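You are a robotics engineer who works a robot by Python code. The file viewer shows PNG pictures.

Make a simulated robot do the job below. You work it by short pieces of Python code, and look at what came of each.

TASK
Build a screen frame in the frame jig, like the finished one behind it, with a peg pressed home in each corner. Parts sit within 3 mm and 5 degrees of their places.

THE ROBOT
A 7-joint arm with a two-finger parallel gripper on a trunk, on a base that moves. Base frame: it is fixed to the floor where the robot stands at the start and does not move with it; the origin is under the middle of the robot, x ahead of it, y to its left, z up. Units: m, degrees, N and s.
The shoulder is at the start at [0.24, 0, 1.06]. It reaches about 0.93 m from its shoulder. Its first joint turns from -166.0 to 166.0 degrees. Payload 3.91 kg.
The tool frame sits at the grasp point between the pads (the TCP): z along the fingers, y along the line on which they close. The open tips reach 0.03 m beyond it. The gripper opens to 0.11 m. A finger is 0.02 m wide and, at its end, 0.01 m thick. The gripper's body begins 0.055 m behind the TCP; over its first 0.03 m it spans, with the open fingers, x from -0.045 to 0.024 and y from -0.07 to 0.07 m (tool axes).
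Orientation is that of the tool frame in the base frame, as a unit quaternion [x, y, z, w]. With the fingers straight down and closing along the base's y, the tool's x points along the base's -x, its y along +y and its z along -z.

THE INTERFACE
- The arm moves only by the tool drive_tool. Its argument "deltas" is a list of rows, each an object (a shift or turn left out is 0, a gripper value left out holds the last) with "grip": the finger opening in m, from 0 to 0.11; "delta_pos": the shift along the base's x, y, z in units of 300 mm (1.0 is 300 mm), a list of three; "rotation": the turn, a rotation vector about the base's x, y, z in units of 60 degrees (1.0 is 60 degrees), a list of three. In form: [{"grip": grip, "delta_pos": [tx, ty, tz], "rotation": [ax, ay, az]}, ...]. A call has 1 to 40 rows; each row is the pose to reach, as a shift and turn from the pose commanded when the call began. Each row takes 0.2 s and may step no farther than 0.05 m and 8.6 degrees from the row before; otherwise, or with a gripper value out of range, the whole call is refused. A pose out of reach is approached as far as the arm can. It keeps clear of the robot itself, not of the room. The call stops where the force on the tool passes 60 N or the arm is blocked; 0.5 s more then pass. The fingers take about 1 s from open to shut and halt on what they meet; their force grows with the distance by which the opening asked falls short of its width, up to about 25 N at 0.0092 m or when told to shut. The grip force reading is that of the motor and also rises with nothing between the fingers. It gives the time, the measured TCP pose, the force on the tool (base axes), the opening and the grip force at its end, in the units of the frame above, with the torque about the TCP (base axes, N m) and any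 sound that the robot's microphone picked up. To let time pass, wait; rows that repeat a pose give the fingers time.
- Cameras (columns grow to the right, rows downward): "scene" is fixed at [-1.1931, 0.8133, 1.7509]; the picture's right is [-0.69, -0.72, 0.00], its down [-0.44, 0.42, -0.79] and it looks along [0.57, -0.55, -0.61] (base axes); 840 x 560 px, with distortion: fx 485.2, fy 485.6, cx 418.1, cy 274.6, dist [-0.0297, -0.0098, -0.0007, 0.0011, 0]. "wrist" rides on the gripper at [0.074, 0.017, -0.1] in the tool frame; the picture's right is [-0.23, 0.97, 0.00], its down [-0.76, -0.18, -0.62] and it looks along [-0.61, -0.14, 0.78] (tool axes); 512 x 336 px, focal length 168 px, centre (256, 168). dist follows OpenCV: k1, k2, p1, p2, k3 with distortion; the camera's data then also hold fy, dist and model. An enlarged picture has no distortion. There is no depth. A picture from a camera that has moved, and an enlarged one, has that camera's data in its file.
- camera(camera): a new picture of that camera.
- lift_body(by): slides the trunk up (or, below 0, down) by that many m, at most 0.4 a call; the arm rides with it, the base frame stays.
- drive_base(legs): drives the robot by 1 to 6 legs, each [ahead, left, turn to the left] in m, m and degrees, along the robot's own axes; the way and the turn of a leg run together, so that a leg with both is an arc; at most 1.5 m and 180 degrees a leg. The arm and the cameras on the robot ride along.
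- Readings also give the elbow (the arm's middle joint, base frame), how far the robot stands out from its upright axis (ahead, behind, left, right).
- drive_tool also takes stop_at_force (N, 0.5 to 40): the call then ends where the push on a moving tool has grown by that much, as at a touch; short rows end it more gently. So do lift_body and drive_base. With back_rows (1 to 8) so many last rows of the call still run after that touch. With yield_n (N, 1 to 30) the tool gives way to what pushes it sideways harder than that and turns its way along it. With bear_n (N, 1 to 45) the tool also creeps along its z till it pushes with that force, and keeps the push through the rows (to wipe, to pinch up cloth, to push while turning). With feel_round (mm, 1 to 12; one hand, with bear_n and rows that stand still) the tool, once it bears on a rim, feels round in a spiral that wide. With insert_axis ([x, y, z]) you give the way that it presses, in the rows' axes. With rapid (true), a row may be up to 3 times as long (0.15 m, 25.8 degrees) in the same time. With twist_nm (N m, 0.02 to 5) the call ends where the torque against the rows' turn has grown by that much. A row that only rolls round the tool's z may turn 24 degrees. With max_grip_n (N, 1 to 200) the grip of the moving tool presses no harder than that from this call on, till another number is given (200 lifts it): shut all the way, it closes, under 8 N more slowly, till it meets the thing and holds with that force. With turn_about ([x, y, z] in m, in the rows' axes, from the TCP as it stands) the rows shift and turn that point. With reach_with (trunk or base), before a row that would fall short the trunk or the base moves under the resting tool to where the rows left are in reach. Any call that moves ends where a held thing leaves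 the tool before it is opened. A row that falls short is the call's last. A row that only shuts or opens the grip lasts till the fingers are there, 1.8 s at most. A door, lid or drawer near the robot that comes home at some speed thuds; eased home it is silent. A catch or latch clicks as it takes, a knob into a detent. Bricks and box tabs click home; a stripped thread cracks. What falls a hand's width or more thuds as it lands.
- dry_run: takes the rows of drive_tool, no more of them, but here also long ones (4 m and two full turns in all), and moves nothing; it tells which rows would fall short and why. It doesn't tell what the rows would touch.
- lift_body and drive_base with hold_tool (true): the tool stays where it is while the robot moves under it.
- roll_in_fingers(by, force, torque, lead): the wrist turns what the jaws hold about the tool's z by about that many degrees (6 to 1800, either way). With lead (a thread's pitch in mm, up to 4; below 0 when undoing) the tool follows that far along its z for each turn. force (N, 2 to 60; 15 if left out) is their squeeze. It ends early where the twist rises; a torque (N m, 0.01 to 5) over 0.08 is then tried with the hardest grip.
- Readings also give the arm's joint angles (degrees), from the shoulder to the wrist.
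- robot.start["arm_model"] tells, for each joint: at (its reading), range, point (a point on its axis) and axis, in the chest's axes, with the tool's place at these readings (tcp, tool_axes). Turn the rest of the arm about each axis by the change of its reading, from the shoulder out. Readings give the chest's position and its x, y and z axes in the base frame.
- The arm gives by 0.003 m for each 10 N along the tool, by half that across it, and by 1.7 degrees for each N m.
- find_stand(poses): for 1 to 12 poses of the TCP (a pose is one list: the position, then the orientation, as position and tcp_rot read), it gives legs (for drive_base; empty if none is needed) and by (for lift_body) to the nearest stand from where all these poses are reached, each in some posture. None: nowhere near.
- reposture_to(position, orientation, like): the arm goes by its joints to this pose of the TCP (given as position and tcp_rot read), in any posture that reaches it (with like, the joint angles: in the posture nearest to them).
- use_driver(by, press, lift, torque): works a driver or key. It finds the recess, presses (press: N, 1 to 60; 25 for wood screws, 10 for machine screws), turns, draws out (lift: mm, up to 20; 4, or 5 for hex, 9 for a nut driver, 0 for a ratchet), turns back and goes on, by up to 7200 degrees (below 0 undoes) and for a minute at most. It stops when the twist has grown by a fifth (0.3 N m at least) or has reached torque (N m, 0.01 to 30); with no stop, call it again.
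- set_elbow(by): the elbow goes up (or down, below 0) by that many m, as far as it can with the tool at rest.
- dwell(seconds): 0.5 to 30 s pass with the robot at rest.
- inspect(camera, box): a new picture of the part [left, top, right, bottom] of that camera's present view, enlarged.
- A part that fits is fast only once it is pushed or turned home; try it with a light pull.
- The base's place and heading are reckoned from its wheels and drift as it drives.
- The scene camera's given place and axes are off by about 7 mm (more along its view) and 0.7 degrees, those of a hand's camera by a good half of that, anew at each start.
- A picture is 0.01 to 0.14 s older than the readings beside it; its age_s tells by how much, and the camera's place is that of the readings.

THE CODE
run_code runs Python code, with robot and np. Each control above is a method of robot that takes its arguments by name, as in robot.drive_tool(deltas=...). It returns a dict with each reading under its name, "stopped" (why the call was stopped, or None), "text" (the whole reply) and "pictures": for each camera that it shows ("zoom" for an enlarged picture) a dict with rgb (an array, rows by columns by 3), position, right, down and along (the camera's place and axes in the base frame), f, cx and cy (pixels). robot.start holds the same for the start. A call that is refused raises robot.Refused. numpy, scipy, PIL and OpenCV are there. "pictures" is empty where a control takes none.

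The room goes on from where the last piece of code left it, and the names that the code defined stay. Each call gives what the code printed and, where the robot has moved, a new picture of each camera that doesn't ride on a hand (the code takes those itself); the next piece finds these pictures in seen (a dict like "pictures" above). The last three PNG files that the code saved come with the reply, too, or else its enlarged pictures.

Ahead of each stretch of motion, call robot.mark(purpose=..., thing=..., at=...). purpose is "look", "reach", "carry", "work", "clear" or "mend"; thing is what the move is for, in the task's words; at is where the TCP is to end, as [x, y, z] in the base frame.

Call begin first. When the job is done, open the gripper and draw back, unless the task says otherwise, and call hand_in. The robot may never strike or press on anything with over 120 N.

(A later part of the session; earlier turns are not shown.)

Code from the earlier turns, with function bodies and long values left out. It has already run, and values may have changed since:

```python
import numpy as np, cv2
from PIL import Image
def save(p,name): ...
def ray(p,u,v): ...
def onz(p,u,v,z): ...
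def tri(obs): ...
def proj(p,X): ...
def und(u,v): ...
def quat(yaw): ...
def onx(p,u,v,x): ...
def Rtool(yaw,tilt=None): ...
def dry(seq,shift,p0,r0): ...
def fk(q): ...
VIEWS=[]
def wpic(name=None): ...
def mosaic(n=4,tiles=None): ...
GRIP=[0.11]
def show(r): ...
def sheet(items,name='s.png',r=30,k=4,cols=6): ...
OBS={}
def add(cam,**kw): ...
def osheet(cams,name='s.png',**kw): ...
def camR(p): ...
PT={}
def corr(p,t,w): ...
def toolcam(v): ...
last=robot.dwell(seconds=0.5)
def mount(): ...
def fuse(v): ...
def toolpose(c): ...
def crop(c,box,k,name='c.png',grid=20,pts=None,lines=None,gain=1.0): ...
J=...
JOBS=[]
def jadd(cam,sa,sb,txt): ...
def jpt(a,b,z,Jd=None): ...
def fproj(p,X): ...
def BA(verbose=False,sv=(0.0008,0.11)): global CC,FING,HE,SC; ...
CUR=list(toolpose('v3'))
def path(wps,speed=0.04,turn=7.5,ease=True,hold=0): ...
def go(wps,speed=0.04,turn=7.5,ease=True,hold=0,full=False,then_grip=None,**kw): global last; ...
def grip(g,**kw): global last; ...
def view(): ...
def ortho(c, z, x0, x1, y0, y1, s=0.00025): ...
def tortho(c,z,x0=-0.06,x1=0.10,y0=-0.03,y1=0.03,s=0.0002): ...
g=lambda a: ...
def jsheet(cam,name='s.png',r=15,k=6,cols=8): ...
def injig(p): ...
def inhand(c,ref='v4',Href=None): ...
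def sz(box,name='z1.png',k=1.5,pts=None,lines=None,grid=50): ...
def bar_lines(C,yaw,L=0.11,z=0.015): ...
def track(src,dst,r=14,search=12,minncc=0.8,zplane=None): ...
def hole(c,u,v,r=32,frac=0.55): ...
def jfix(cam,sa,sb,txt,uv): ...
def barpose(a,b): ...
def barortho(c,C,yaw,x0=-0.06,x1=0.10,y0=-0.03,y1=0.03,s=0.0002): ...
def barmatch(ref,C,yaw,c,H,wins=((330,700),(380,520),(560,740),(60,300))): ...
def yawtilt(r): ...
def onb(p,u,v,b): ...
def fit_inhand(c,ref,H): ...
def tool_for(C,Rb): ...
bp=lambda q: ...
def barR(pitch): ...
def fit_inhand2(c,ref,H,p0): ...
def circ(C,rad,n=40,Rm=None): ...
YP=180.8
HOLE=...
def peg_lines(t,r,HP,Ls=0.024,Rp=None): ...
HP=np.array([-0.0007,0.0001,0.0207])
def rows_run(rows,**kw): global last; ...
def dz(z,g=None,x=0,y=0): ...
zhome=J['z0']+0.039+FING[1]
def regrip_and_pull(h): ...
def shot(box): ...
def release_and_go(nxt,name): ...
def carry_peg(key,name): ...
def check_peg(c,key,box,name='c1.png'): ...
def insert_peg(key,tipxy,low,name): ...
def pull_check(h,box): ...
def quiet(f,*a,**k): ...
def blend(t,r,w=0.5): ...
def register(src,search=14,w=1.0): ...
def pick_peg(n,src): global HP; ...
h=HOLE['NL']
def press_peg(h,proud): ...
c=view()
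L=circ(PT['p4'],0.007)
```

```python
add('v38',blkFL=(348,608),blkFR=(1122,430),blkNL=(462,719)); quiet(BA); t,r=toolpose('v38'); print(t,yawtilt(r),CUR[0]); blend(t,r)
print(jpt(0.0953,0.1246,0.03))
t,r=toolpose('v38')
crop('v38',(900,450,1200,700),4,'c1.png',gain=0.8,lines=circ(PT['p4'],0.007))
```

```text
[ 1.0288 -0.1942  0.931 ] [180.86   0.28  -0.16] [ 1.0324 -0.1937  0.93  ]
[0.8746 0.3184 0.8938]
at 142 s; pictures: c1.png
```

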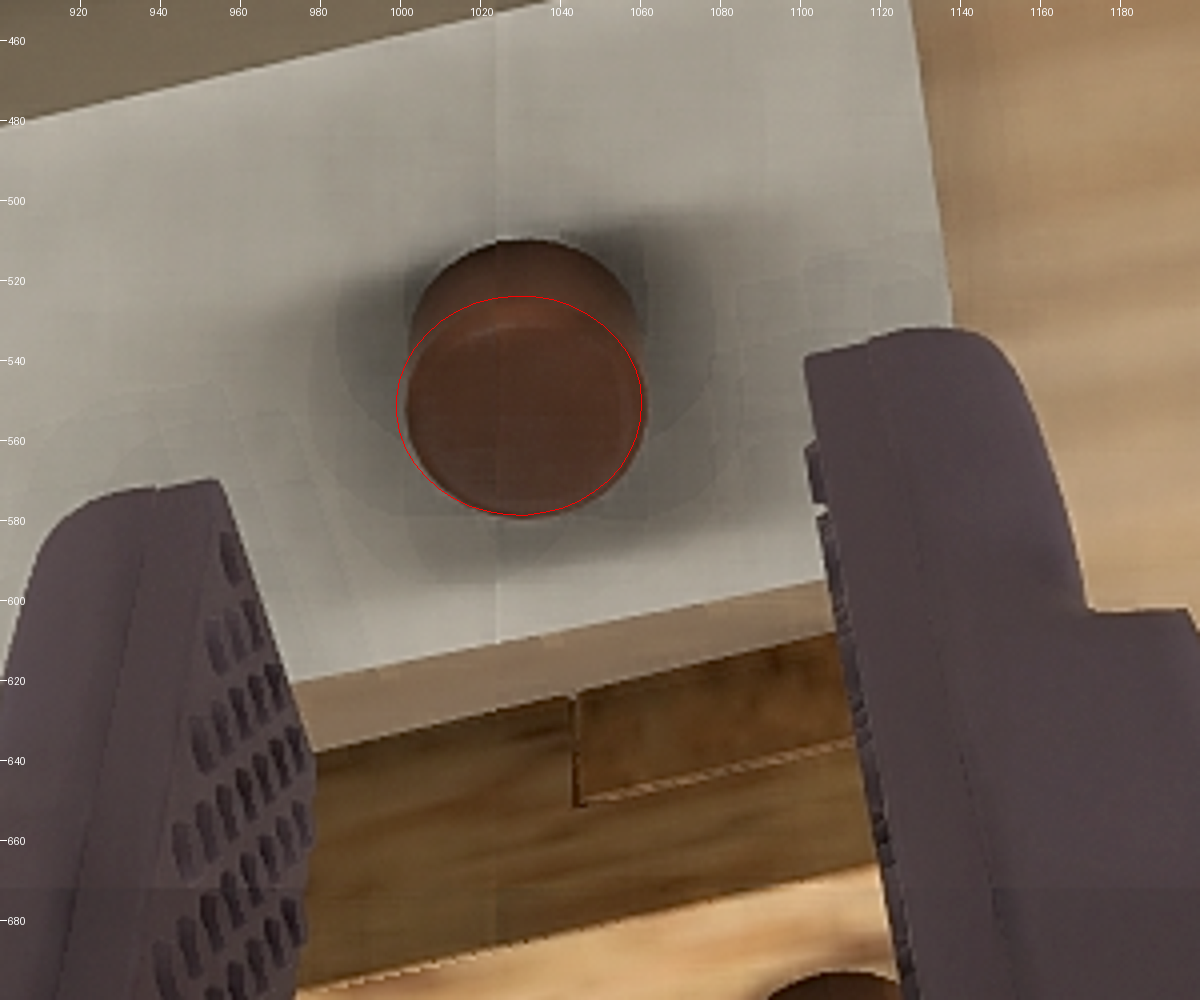

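```python
t,r=pick_peg('p4','v38')
c=f'v{len(VIEWS)-1}'
crop(c,(900,450,1200,700),4,'c1.png',gain=0.8,lines=circ(PT['p4'],0.007))
```

```text
stop None pos [ 1.0319 -0.1927  0.9115] yaw,ry,rx [-179.54    0.11   -0.23] F [-0.6, 0.0, -0.8] M [0.02, 0.01, 0.03] open 0.0276 gf 0.1 
  q [-28.4, 103.4, 97.3, 80.2, 75.3, 85.3, -50.6] elbow [0.7778, 0.0626, 1.1392] chest [0.3518, -0.076, 1.0577]
stop None pos [ 1.0319 -0.1929  0.9119] yaw,ry,rx [-179.54    0.11   -0.12] F [0.1, 0.1, 0.8] M [0.01, -0.01, -0.02] open 0.0128 gf 25.0 
  q [-28.4, 103.5, 97.3, 80.2, 75.3, 85.3, -50.6] elbow [0.7778, 0.0626, 1.1392] chest [0.3517, -0.076, 1.0577]
v39
tracked 2 of 3
[ 1.032  -0.1942  0.913 ] [180.37   0.14  -0.14]
peg top in tool [ 0.0004 -0.0006  0.0227]
at 144 s; pictures: scene, c1.png
```

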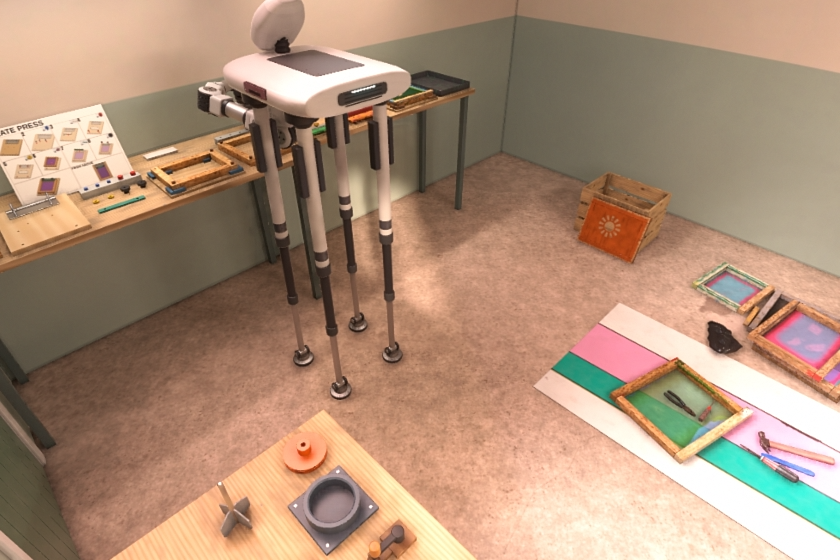

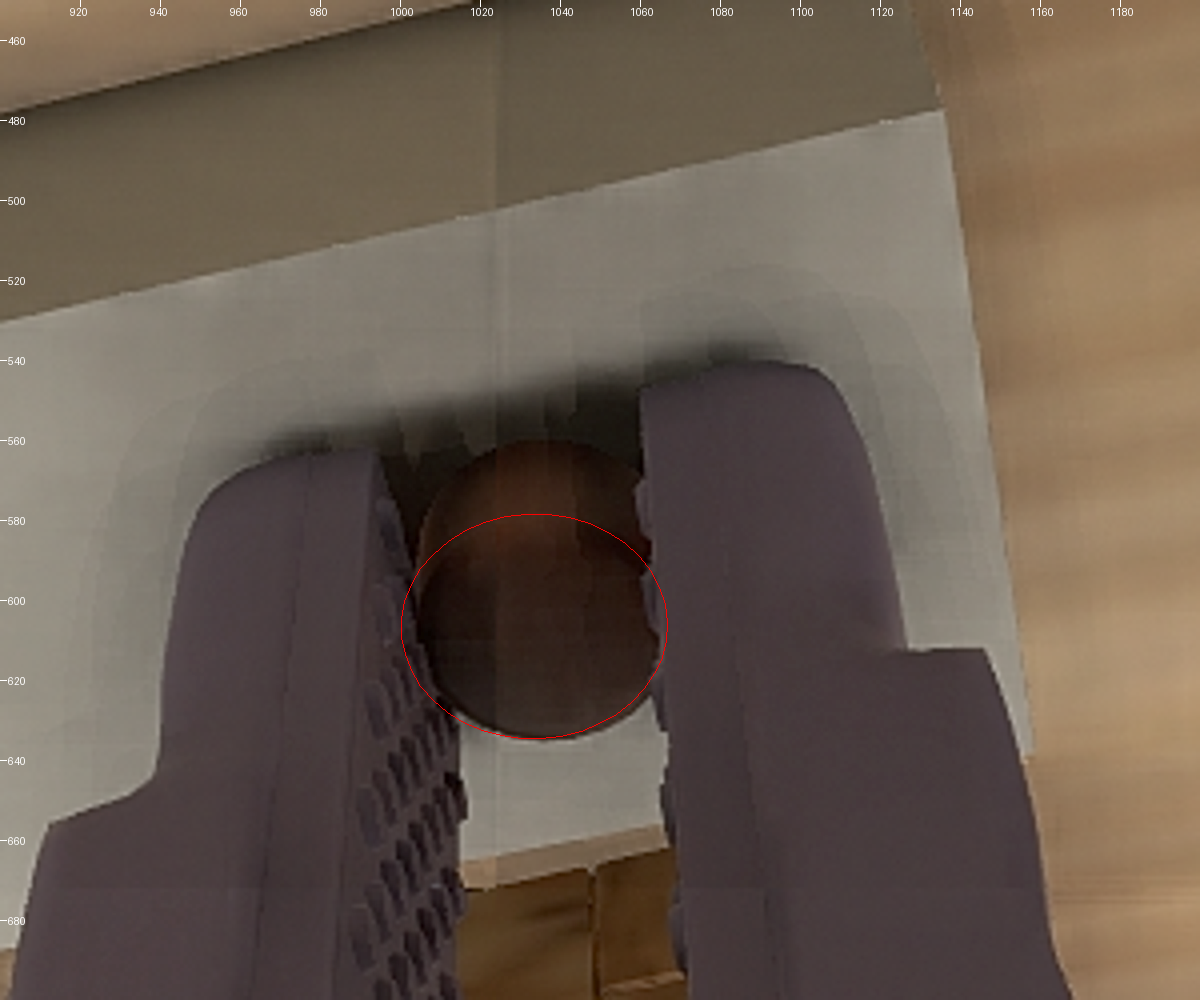

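```python
carry_peg('FL','fourth peg to the far left corner'); c=view(); print(last['opening'])
t,r=toolpose(c)
L=peg_lines(t,r,HP,0.023)+circ(HOLE['FL'],0.0045)
for n in PT:
    p=proj(CC[c],PT[n])
    if 0<p[0]<2048 and 0<p[1]<1100: print(n,p.round(0))
crop(c,(0,0,2048,1100),0.75,'c1.png',gain=0.8,lines=L)
```

```text
every row is in reach
stop None pos [0.874  0.3176 0.9578] yaw,ry,rx [-178.97    0.      0.23] F [0.1, 0.7, -0.7] M [-0.04, -0.01, -0.03] open 0.0127 gf 25.2 
  q [-84.9, 104.3, 90.6, 82.7, 76.1, 91.2, 1.4] elbow [0.515, 0.2711, 1.1433] chest [0.3517, -0.076, 1.0577]
v40
0.0127
sR [1590.  627.]
sL [1288.  677.]
DR [946. 914.]
CL [430. 831.]
CR [863. 753.]
DL [583. 960.]
k1 [830. 652.]
k2 [655. 685.]
t3 [855. 794.]
t4 [873. 829.]
cn [855. 729.]
t2 [571. 850.]
at 149 s; pictures: scene, c1.png
```

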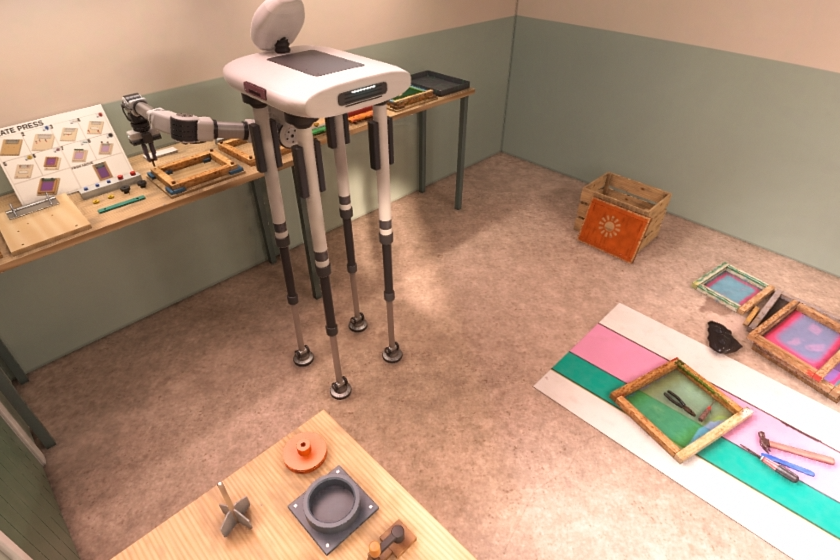

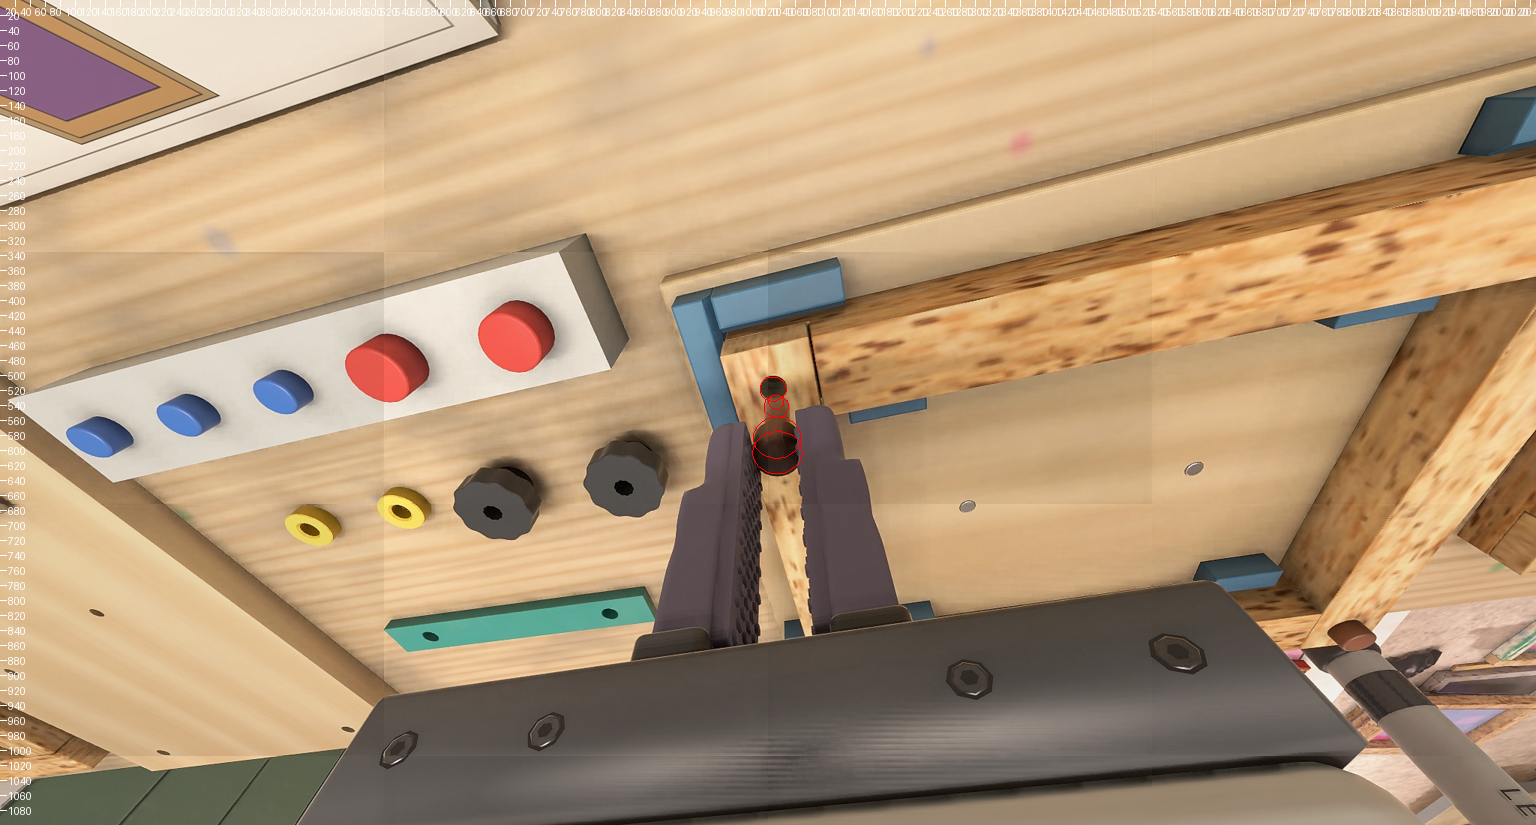

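```python
for s in ['v14','v25']:
    print(s,[(n,uv) for (c_,n),uv in OBS.items() if c_==s],[(j[1],j[2],j[4],j[5]) for j in JOBS if j[0]==s])
print(J)
crop(c,(860,320,1160,560),4,'c1.png',gain=0.9)
a=crop(c,(800,620,860,680),6,None);b=crop(c,(625,655,685,715),6,None);d=crop(c,(1258,645,1318,705),6,None);e=crop(c,(1560,595,1620,655),6,None)
Image.fromarray(np.hstack([np.asarray(x) for x in (a,b,d,e)])).save('c2.png')
```

```text
v14 [('k1', (600, 391)), ('k2', (333, 462)), ('t2', (335, 774)), ('t3', (714, 681)), ('t4', (747, 739)), ('sL', (1343.5, 461.5)), ('sR', (1832, 357)), ('CR', (683.7779350280762, 584.0714912414551)), ('CL', (71.25306701660156, 730.7013359069824))] [(1, 1, 'Ii-w,I1,h', array([1088.,  189.])), (1, 1, 'Ii-w,I0,h', array([1270.,  138.])), (1, 1, 'Ii-c,I0,h', array([1270.,   50.])), (1, 1, 'Ii-c,I1,h', array([1078.,  108.])), (1, 1, 'Ae0,Bi+w,h', array([793., 271.])), (-1, -1, 'Ii-w,I0,0', array([1795.,  596.])), (-1, -1, 'Ii-w,I1,0', array([1926.,  573.])), (-1, -1, 'Ii-w,I1,h', array([1980.,  599.])), (-1, -1, 'Ii,I0,0', array([1773.,  636.])), (-1, -1, 'Ii-c,I1,h', array([1955.,  635.])), (-1, 1, 'Ii-w,I0,0', array([1259.,  688.])), (-1, 1, 'Ii-c,I0,h', array([1272.,  743.]))]
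v25 [('sL', (678, 774.5)), ('k1', (239, 764)), ('k2', (109, 789)), ('t2', (164, 913))] [(1, -1, 'Ai+w,Bi+w,h', array([1123.,  350.])), (1, -1, 'Ai+w,Bi+w,0', array([1118. ,  338.5])), (1, -1, 'Ae0,Bi+w,h', array([1150. ,  553.7])), (1, -1, 'Ai+w,Bs0,h', array([901., 406.])), (1, -1, 'Ii-w,I0,h', array([888.6, 608. ])), (1, 1, 'Ai+w,Bs0,0', array([340., 535.])), (1, 1, 'Ai,Bs0,0', array([374., 571.])), (1, 1, 'Ai+w,Bi+w,h', array([152., 594.])), (-1, 1, 'Ii-w,I0,0', array([713., 872.]))]
{'cx': 0.7812433379897065, 'cy': 0.19235226112012627, 'phi': 0.015897551859828003, 'z0': 0.8637804481102106, 'Ai': 0.1105241486616944, 'Bi': 0.14051177256116348, 'w': 0.013902230323703007, 'h': 0.012780180936698566, 'c': 0.0029084373347029323, 'd': 0.004680504011961559, 'Ae0': 0.06557764603379893, 'Bs0': 0.0955830176832877, 'Ii': 0.07936638803187494, 'I0': 0.0701097685028965, 'I1': 0.10000987358655251}
at 149 s; pictures: c1.png, c2.png
```

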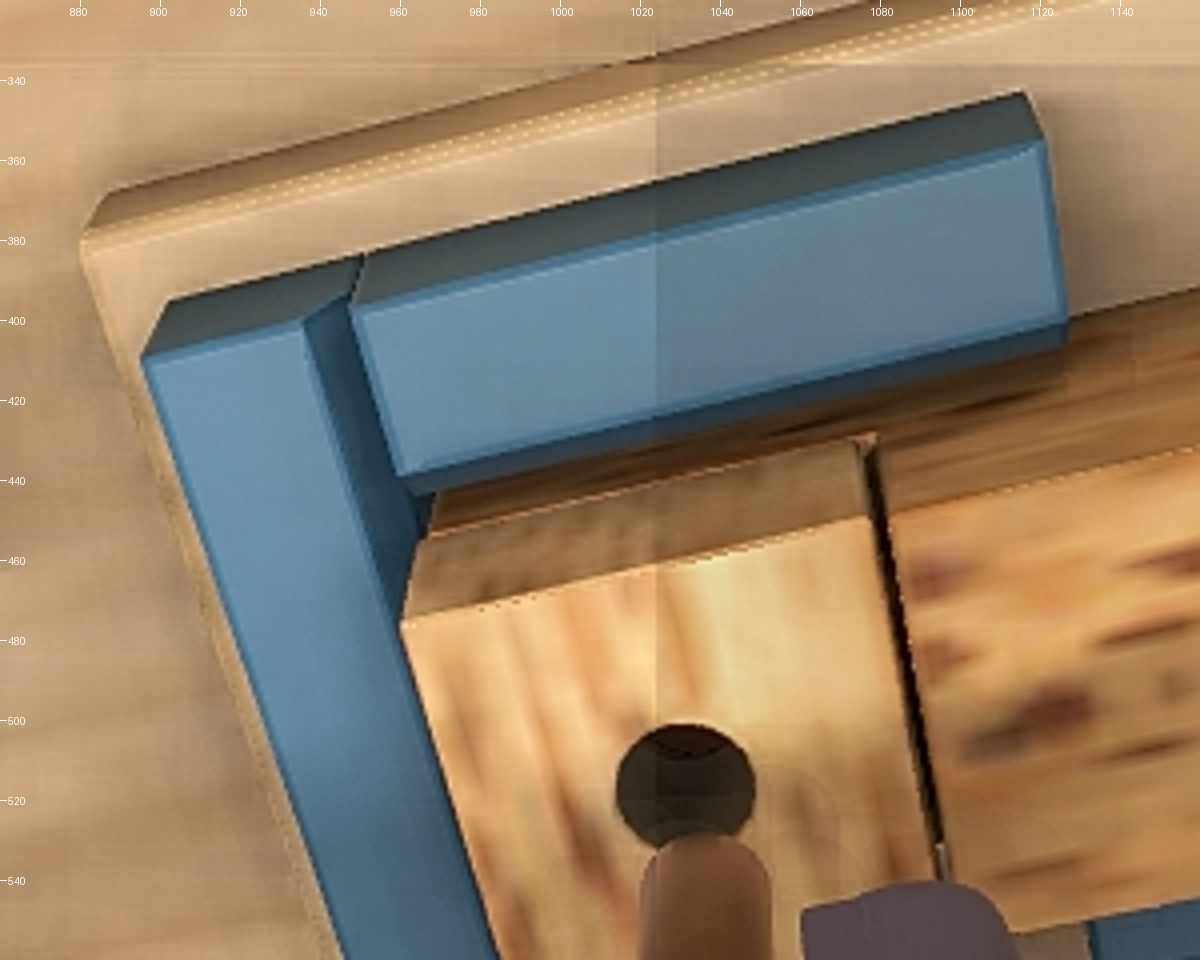

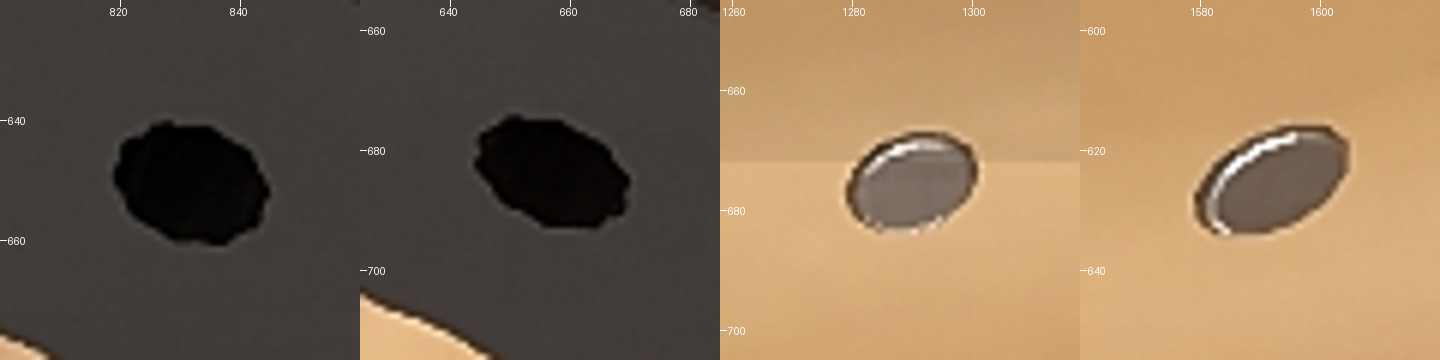

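```python
add(c,k1=(832,650.5),k2=(657,683.7),sL=(1290,675.5),sR=(1592,625))
jadd(c,1,1,"Ai+w,Bi+w,h:895.5,409;Ai+w,Bi+w,0:902,395;Ai+w,Bs0,h:1121,355;Ai+w,Bs0,0:1116,343")
quiet(BA);t,r=toolpose(c);print(t,yawtilt(r),CUR[0])
h=onz(CC[c],1031.5,516.5,J['z0']+0.03);print(h,injig(h),HOLE['FL']);HOLE['FL']=h
check_peg(c,'FL',[135,150,180,180])
print('peg tip',t+r.apply(HP+[0,0,0.032]))
```

```text
[0.8736 0.3177 0.9582] [180.91   0.03   0.3 ] [0.8742 0.3184 0.9584]
[0.8748 0.3186 0.8938] [0.0956 0.1248 0.03  ] [0.8746 0.3183 0.8937]
hole in tool [ 0.0013 -0.0005  0.0644] HP [0.0004 0.0001 0.0227]
peg tip [0.874  0.3179 0.9035]
at 149 s; pictures: c1.png
```

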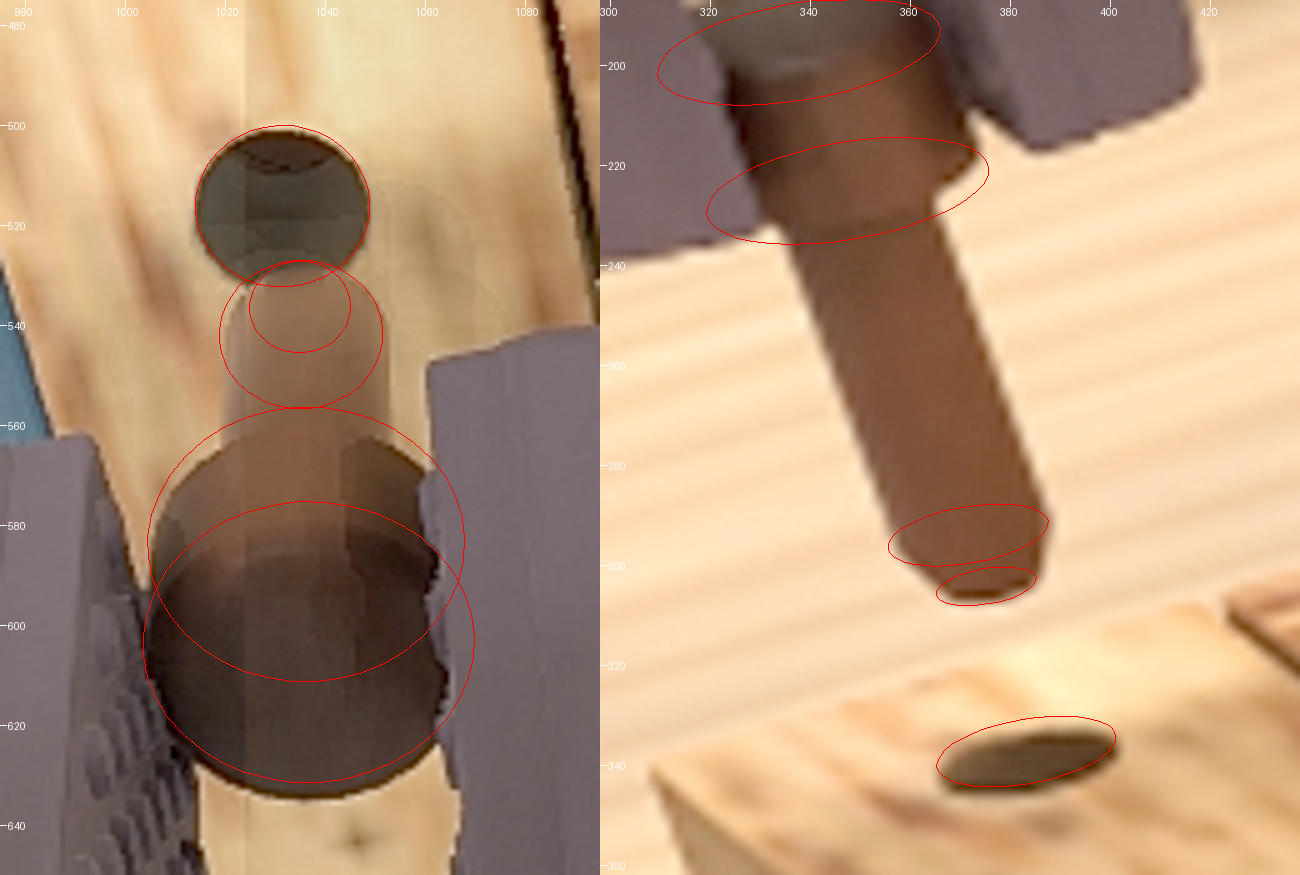

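```python
prev=c
robot.mark(purpose='work',thing='fourth peg into the far left corner',at=[float(h[0]),float(h[1]),float(zhome)])
go([([0.8746,0.3187,0.9500],Rtool(YP),None),([0.8746,0.3187,0.9325],Rtool(YP),None)],speed=0.0045,stop_at_force=10)
c,t,r=register(prev)
check_peg(c,'FL',[135,150,180,180])
print('peg tip',injig(t+r.apply(HP+[0,0,0.032])))
```

```text
stop None pos [0.8753 0.3185 0.9325] yaw,ry,rx [-179.08    0.      0.46] F [-0.1, -0.3, 4.1] M [0.02, 0.06, 0.04] open 0.0127 gf 25.0 
  q [-84.8, 102.6, 92.2, 83.4, 77.6, 89.3, 1.0] elbow [0.5209, 0.2723, 1.1371] chest [0.3515, -0.0762, 1.0578]
v41
tracked 8 of 8
[0.8749 0.3181 0.9341] [180.9    0.02   0.41]
hole in tool [-0.0001 -0.0002  0.0403] HP [0.0004 0.0001 0.0227]
peg tip [0.0961 0.1245 0.0157]
at 151 s; pictures: scene, c1.png
```

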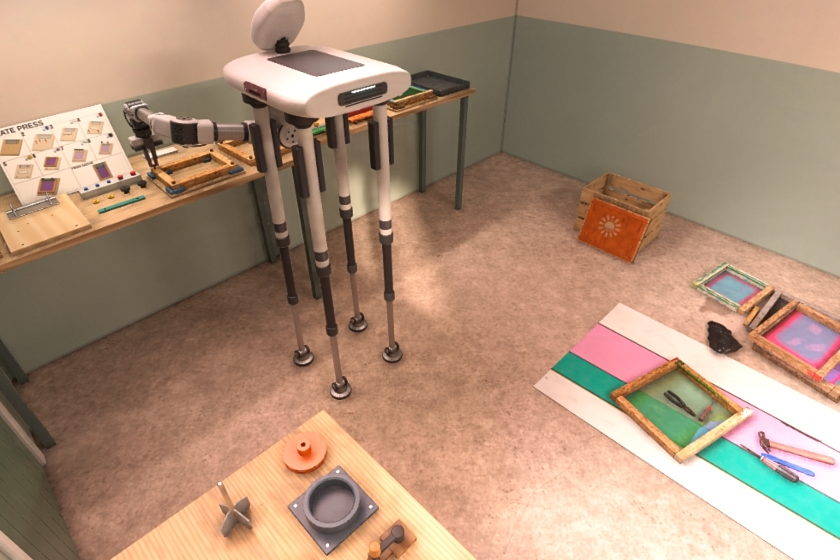

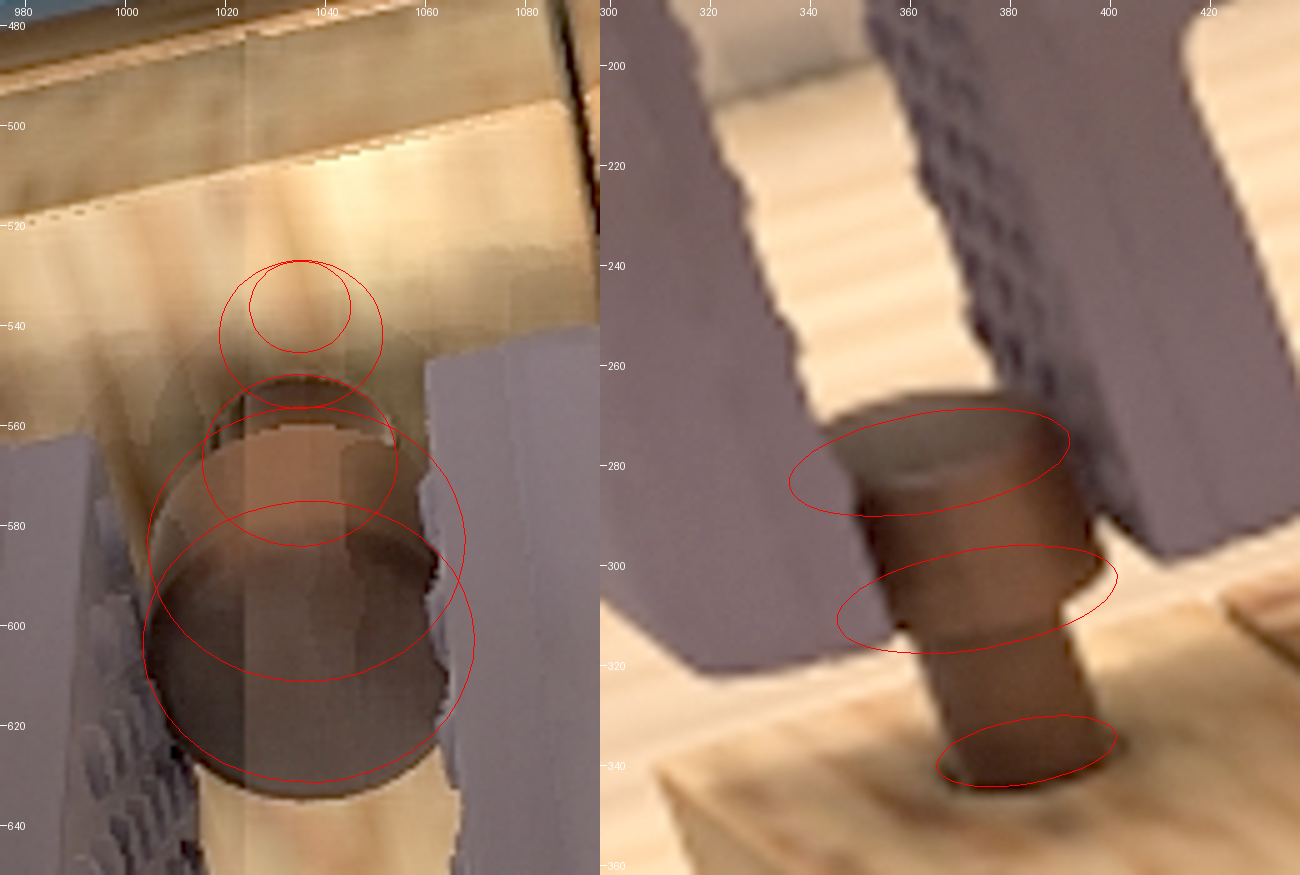

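```python
crop('v40',(1000,485,1065,545),14,'c1.png',gain=0.45,lines=circ(h,0.0045)+circ(h-[0,0,0.015],0.0045));print(CUR[0])
```

```text
[0.8749 0.3181 0.9341]
at 151 s; pictures: c1.png
```

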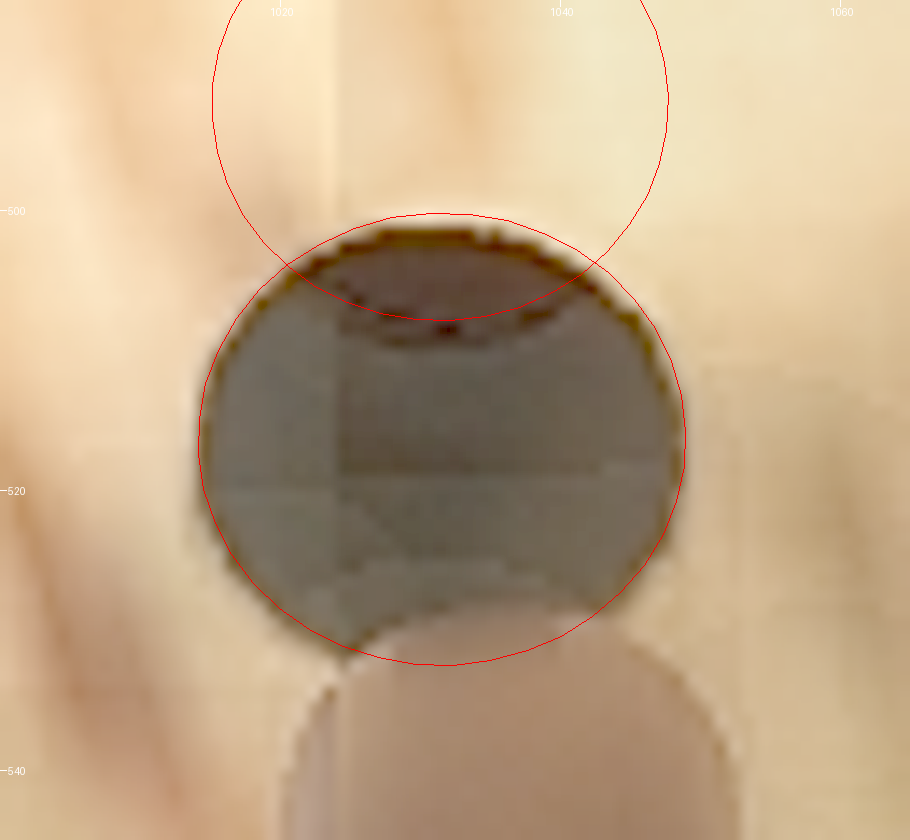

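```python
prev=c
CUR[0]=CUR[0]-[0,0,0.0012]
press_peg(h,0.0085)
print(last['text'])
sz([135,150,180,180]) 
```

```text
stop None pos [0.8755 0.3203 0.9421] yaw,ry,rx [-178.97   -0.11    0.23] F [0.3, -0.4, -0.1] M [0.02, -0.01, 0.01] open 0.0 gf 18.9 
  q [-84.8, 103.1, 91.6, 82.8, 77.0, 89.9, 1.4] elbow [0.516, 0.2673, 1.1366] chest [0.3517, -0.076, 1.0577]
  > mean force: [-0.16, -0.02, 0.26]
stop None pos [0.8746 0.3207 0.9294] yaw,ry,rx [-179.08   -0.68    0.81] F [-0.8, 0.2, 30.1] M [0.0, 0.03, 0.02] open 0.0 gf 19.8 
  q [-85.0, 102.1, 92.4, 83.6, 78.3, 88.5, 1.0] elbow [0.5162, 0.2728, 1.132] chest [0.3501, -0.0759, 1.0578]
heard: snap
t: 155.5
position: [0.8746, 0.3207, 0.9294]
tcp_rot: [1.0, 0.008, 0.006, -0.007]
wrist_force: [-0.8, 0.2, 30.1]
moment: [0.0, 0.03, 0.02]
opening: 0.0
grip_force: 19.8
joint angles: [-85.0, 102.1, 92.4, 83.6, 78.3, 88.5, 1.0]
elbow: [0.5162, 0.2728, 1.132]
joints allow a turn about the tool's z of: [170.0, -170.0]
trunk travel left (down, up): [-0.573, 0.11]
robot x, y, heading: [0.2107, -0.0788, 0.3]
stands out: [0.765, 0.34, 0.45, 0.34]
chest position: [0.3501, -0.0759, 1.0578]
chest axes: [[1.0, 0.0034, 0.0023], [-0.0034, 1.0, 0.0013], [-0.0023, -0.0013, 1.0]]
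heard: snap
at 156 s; pictures: scene, z1.png
```

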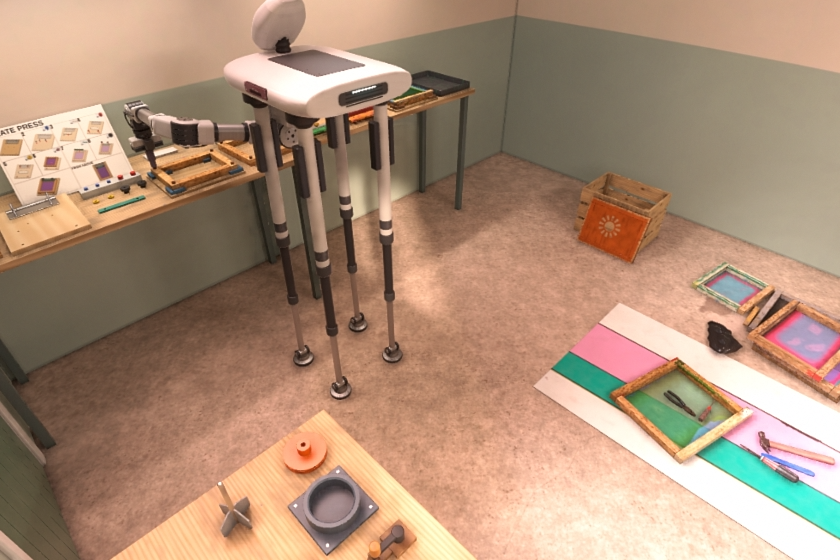

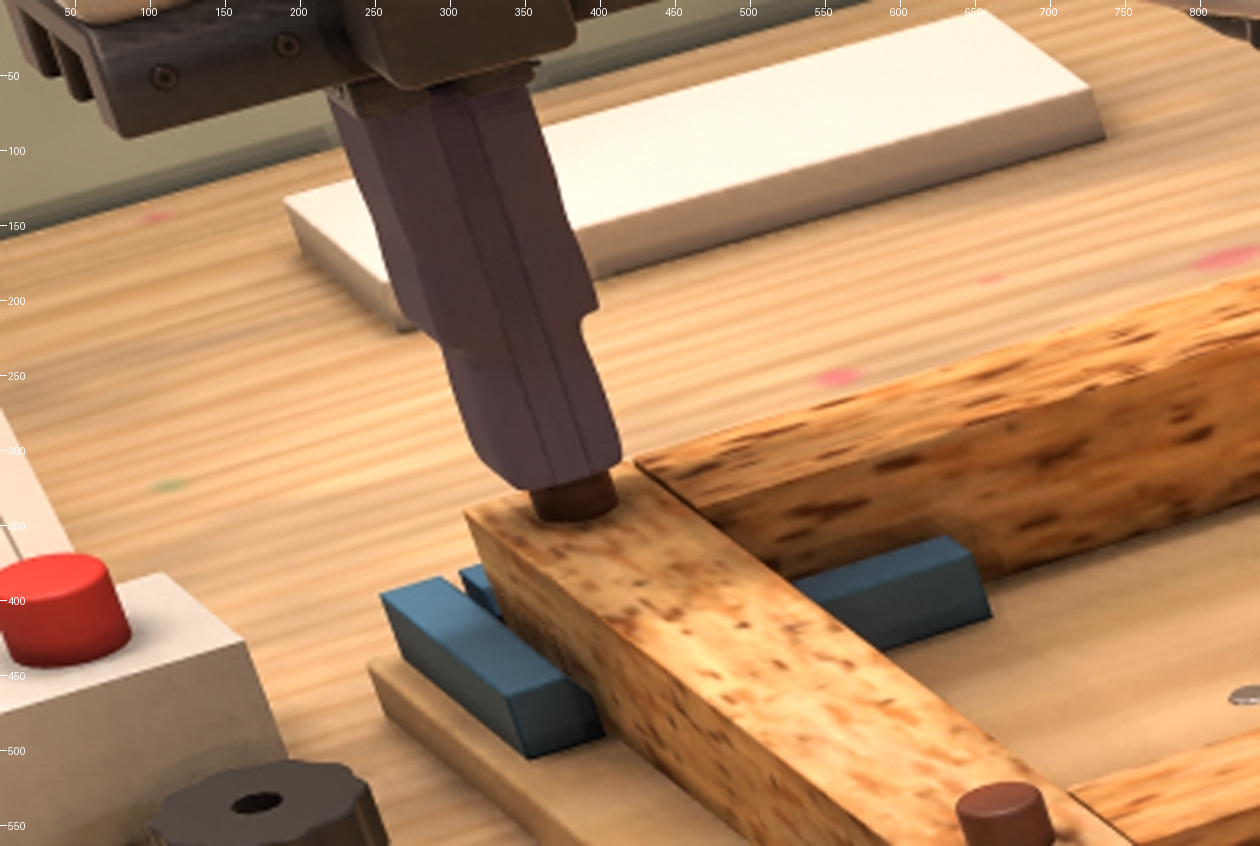

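```python
pull_check(h,[135,150,180,180])
```

```text
stop None pos [0.8759 0.3209 0.9222] yaw,ry,rx [-179.08    0.11   -0.  ] F [1.0, -0.7, 3.0] M [-0.02, -0.01, 0.0] open 0.0128 gf 25.5 
  q [-84.8, 101.7, 92.9, 83.3, 78.0, 88.6, 1.2] elbow [0.5172, 0.2717, 1.1307] chest [0.3506, -0.077, 1.057]
  > mean force: [-0.07, -0.16, 2.08]
stop None pos [0.8738 0.3205 0.9227] yaw,ry,rx [-178.97    0.11   -0.  ] F [0.2, -1.1, -3.6] M [-0.04, -0.06, -0.03] open 0.0128 gf 25.1 
  q [-84.9, 101.8, 92.8, 83.5, 77.9, 88.6, 1.2] elbow [0.5184, 0.2735, 1.1296] chest [0.3509, -0.0769, 1.0569]
  > mean force: [0.47, -2.08, -3.22]
at 159 s; pictures: scene, c1.png
```

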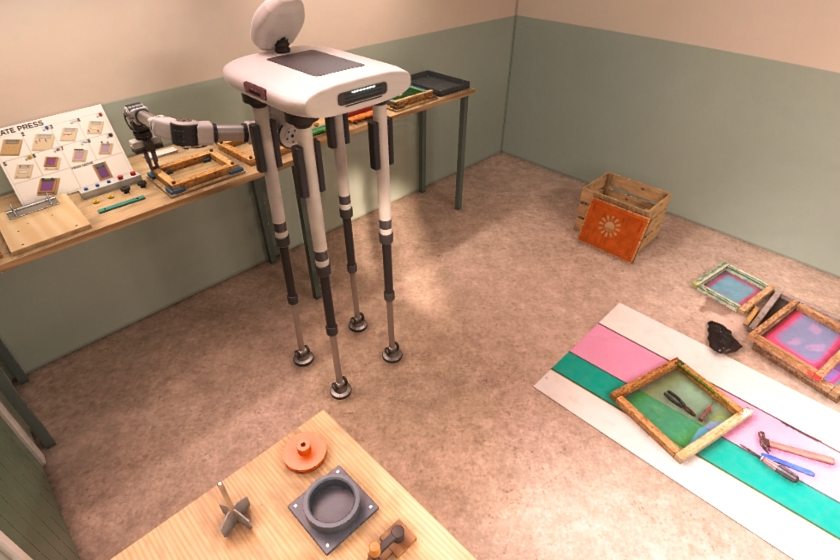

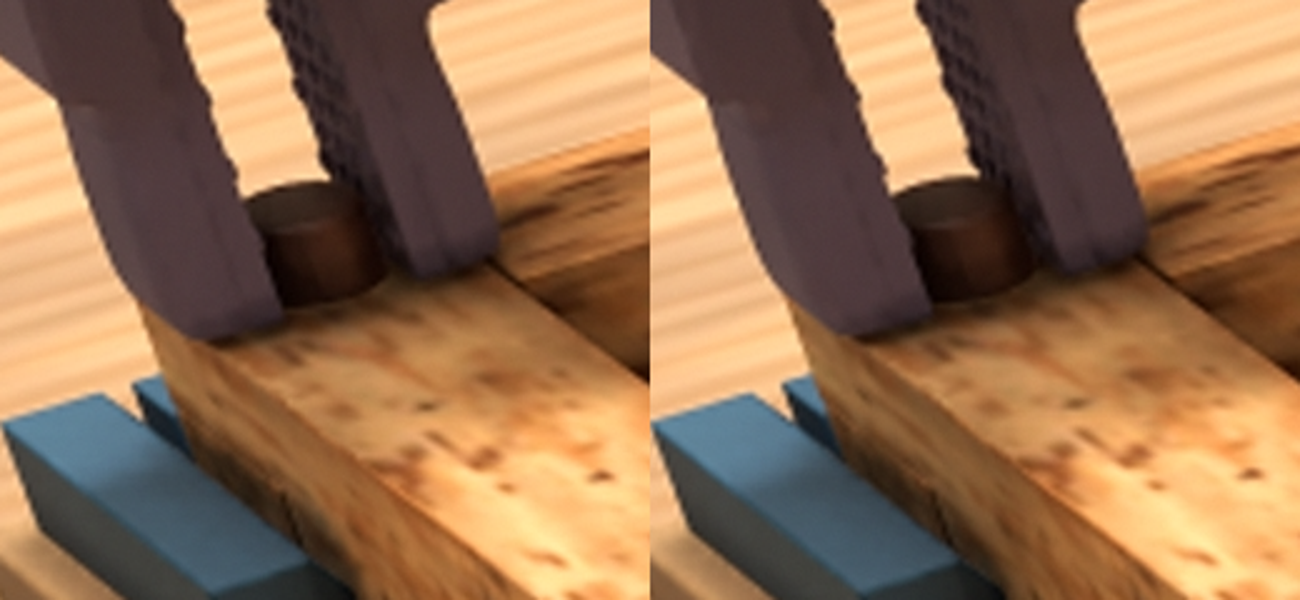

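```python
p=CUR[0].copy()
end=[0.79,0.25,1.05]
wp=[(p+[0,0,0.018],CUR[1],0.03),(np.r_[p[0]-0.015,p[1]-0.012,0.985],Rtool(YP),0.055),(end,Rtool(YP),0.08)]
print(robot.dry_run(deltas=path(wp,0.03))['text'])
robot.mark(purpose='clear',thing='finished screen frame',at=[float(a) for a in end])
rows_run([dz(-0.0025,0),dz(-0.0025,0.03)]);GRIP[0]=0.03
go(wp,speed=0.03,hold=1)
c=view()
sz([140,135,250,205])
crop(c,(0,0,2048,1100),0.75,'c1.png',gain=0.9)
```

```text
every row is in reach
stop None pos [0.8751 0.3209 0.9217] yaw,ry,rx [-178.97    0.11   -0.  ] F [0.9, 0.3, -0.2] M [0.0, 0.0, -0.03] open 0.0296 gf 0.0 
  q [-84.9, 101.7, 92.9, 83.4, 78.0, 88.5, 1.1] elbow [0.5175, 0.2737, 1.1318] chest [0.3507, -0.0768, 1.0571]
stop None pos [0.7912 0.2502 1.0461] yaw,ry,rx [-179.08   -0.12   -0.11] F [-0.4, -0.1, -0.2] M [0.0, 0.03, 0.02] open 0.0798 gf 0.0 
  q [-99.1, 112.1, 78.4, 101.7, 65.7, 95.8, -6.9] elbow [0.4318, 0.2531, 1.2] chest [0.3508, -0.0769, 1.057]
v42
at 163 s; pictures: scene, z1.png, c1.png
```

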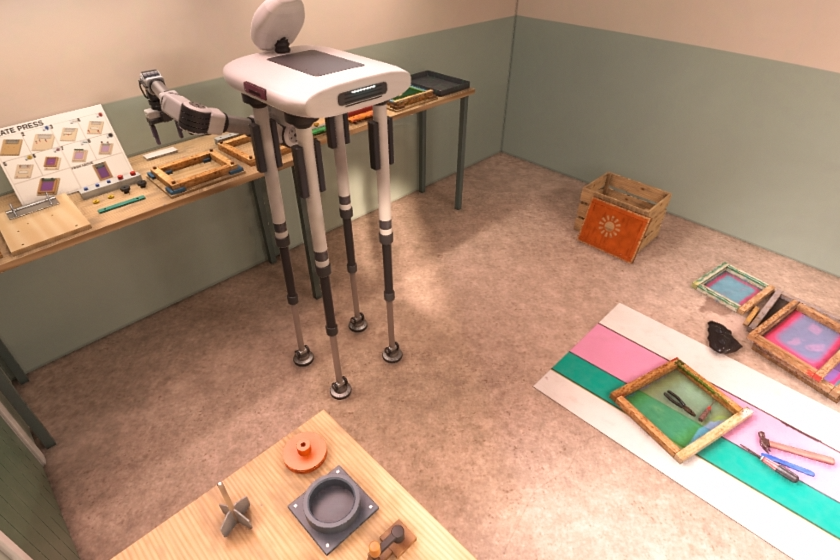

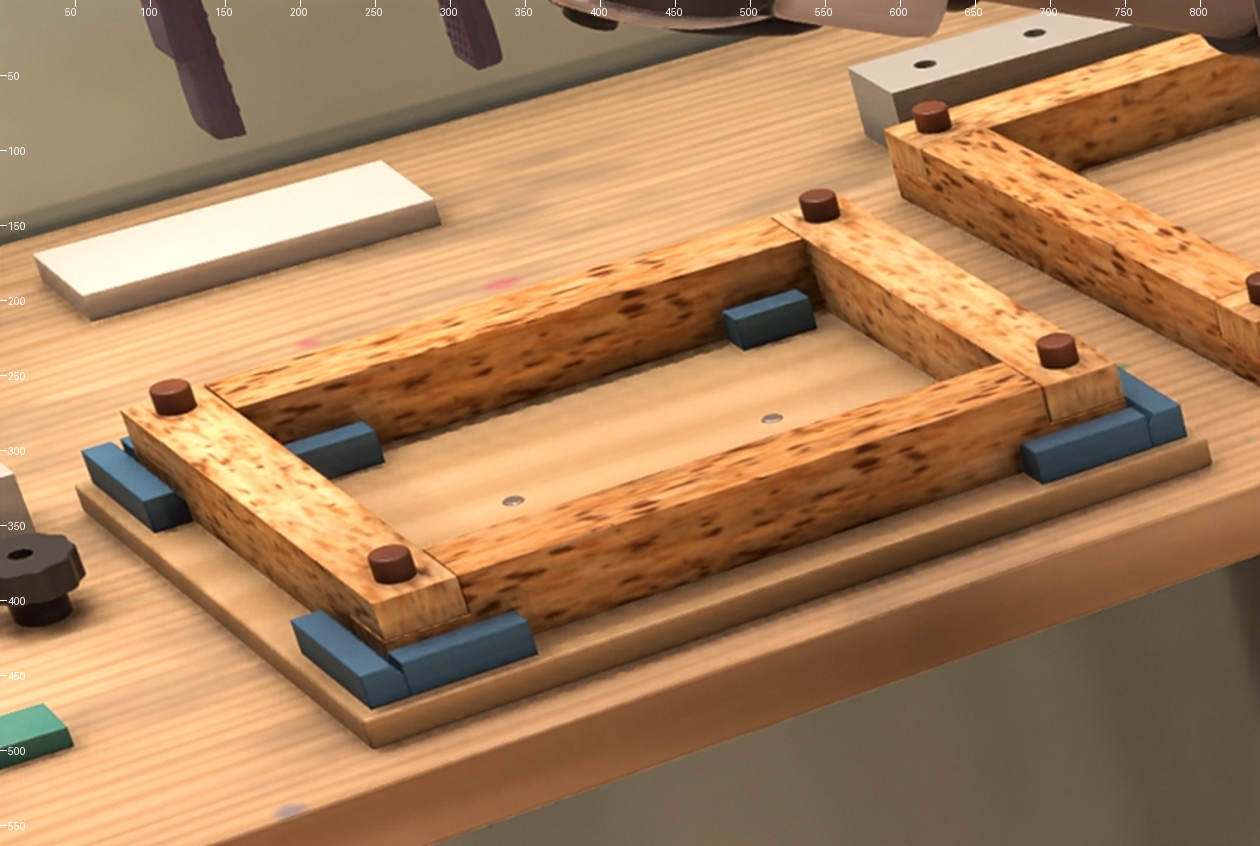

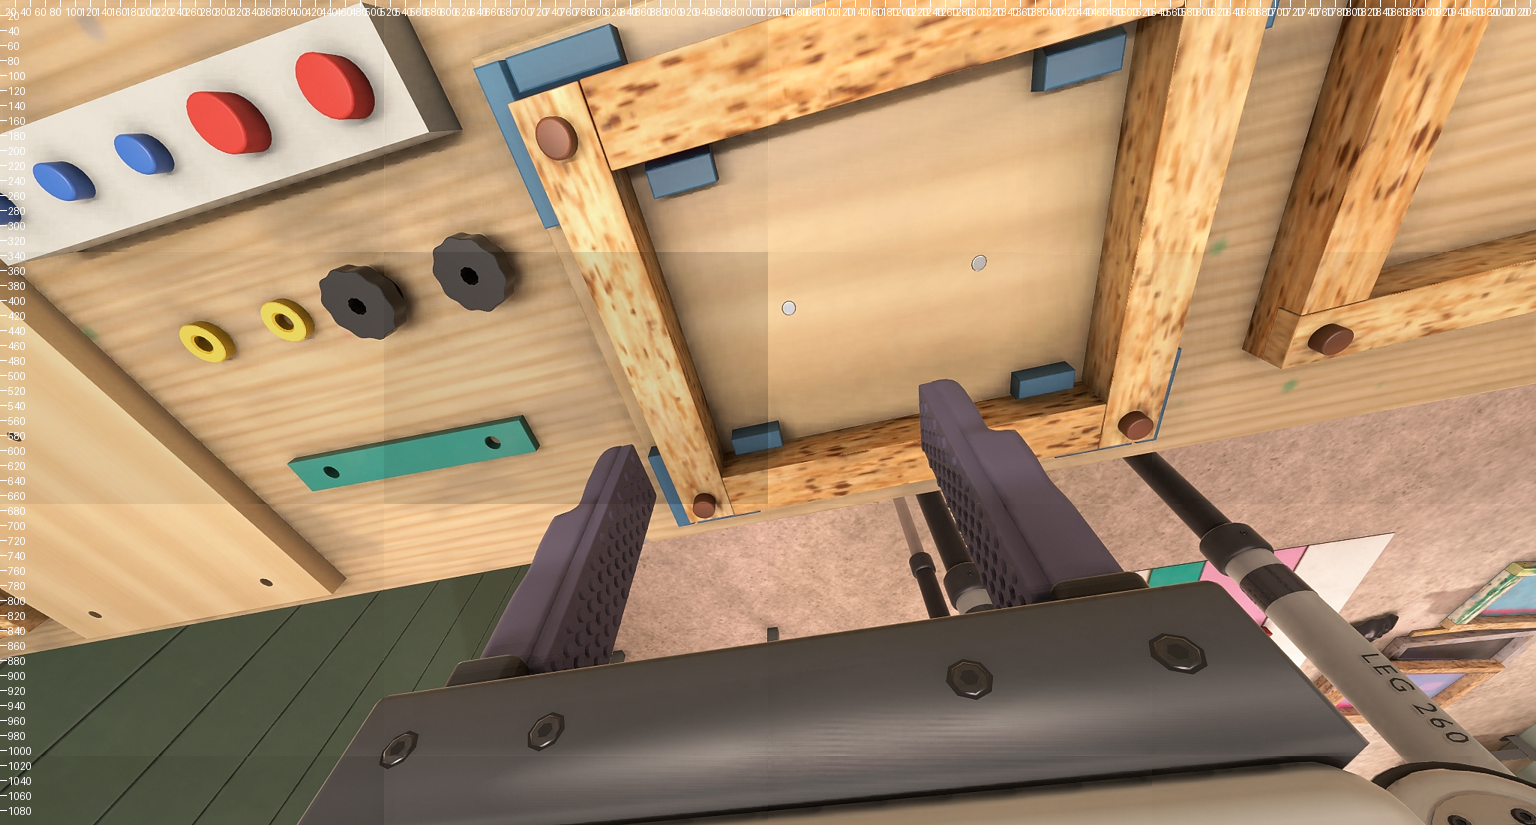

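```python
S0=corr(robot.camera(camera='scene')['pictures']['scene'],SC[:3],SC[3:])
ims=[]
for X in [HOLE['FL'],HOLE['FR'],PT['fFL'],HOLE['NL'],HOLE['NR'],PT['fNL']]:
    u,v=proj(S0,X)
    z=shot([int(u-15),int(v-8),int(u+15),int(v+12)])
    ims.append(np.asarray(Image.fromarray(z['rgb']).resize((540,360),Image.BICUBIC)))
Image.fromarray(np.vstack([np.hstack(ims[:3]),np.hstack(ims[3:])])).save('c1.png')
track('v14',c,search=20,minncc=0.85);quiet(BA)
for k,uv in dict(FL=(742,183),NL=(939,676),NR=(1517,570)).items(): print(k,injig(onz(CC[c],*uv,J['z0']+0.039)))
```

```text
tracked 9 of 21
FL [0.0957 0.1236 0.039 ]
NL [-0.0924  0.1231  0.039 ]
NR [-0.0934 -0.124   0.039 ]
at 163 s; pictures: c1.png
```

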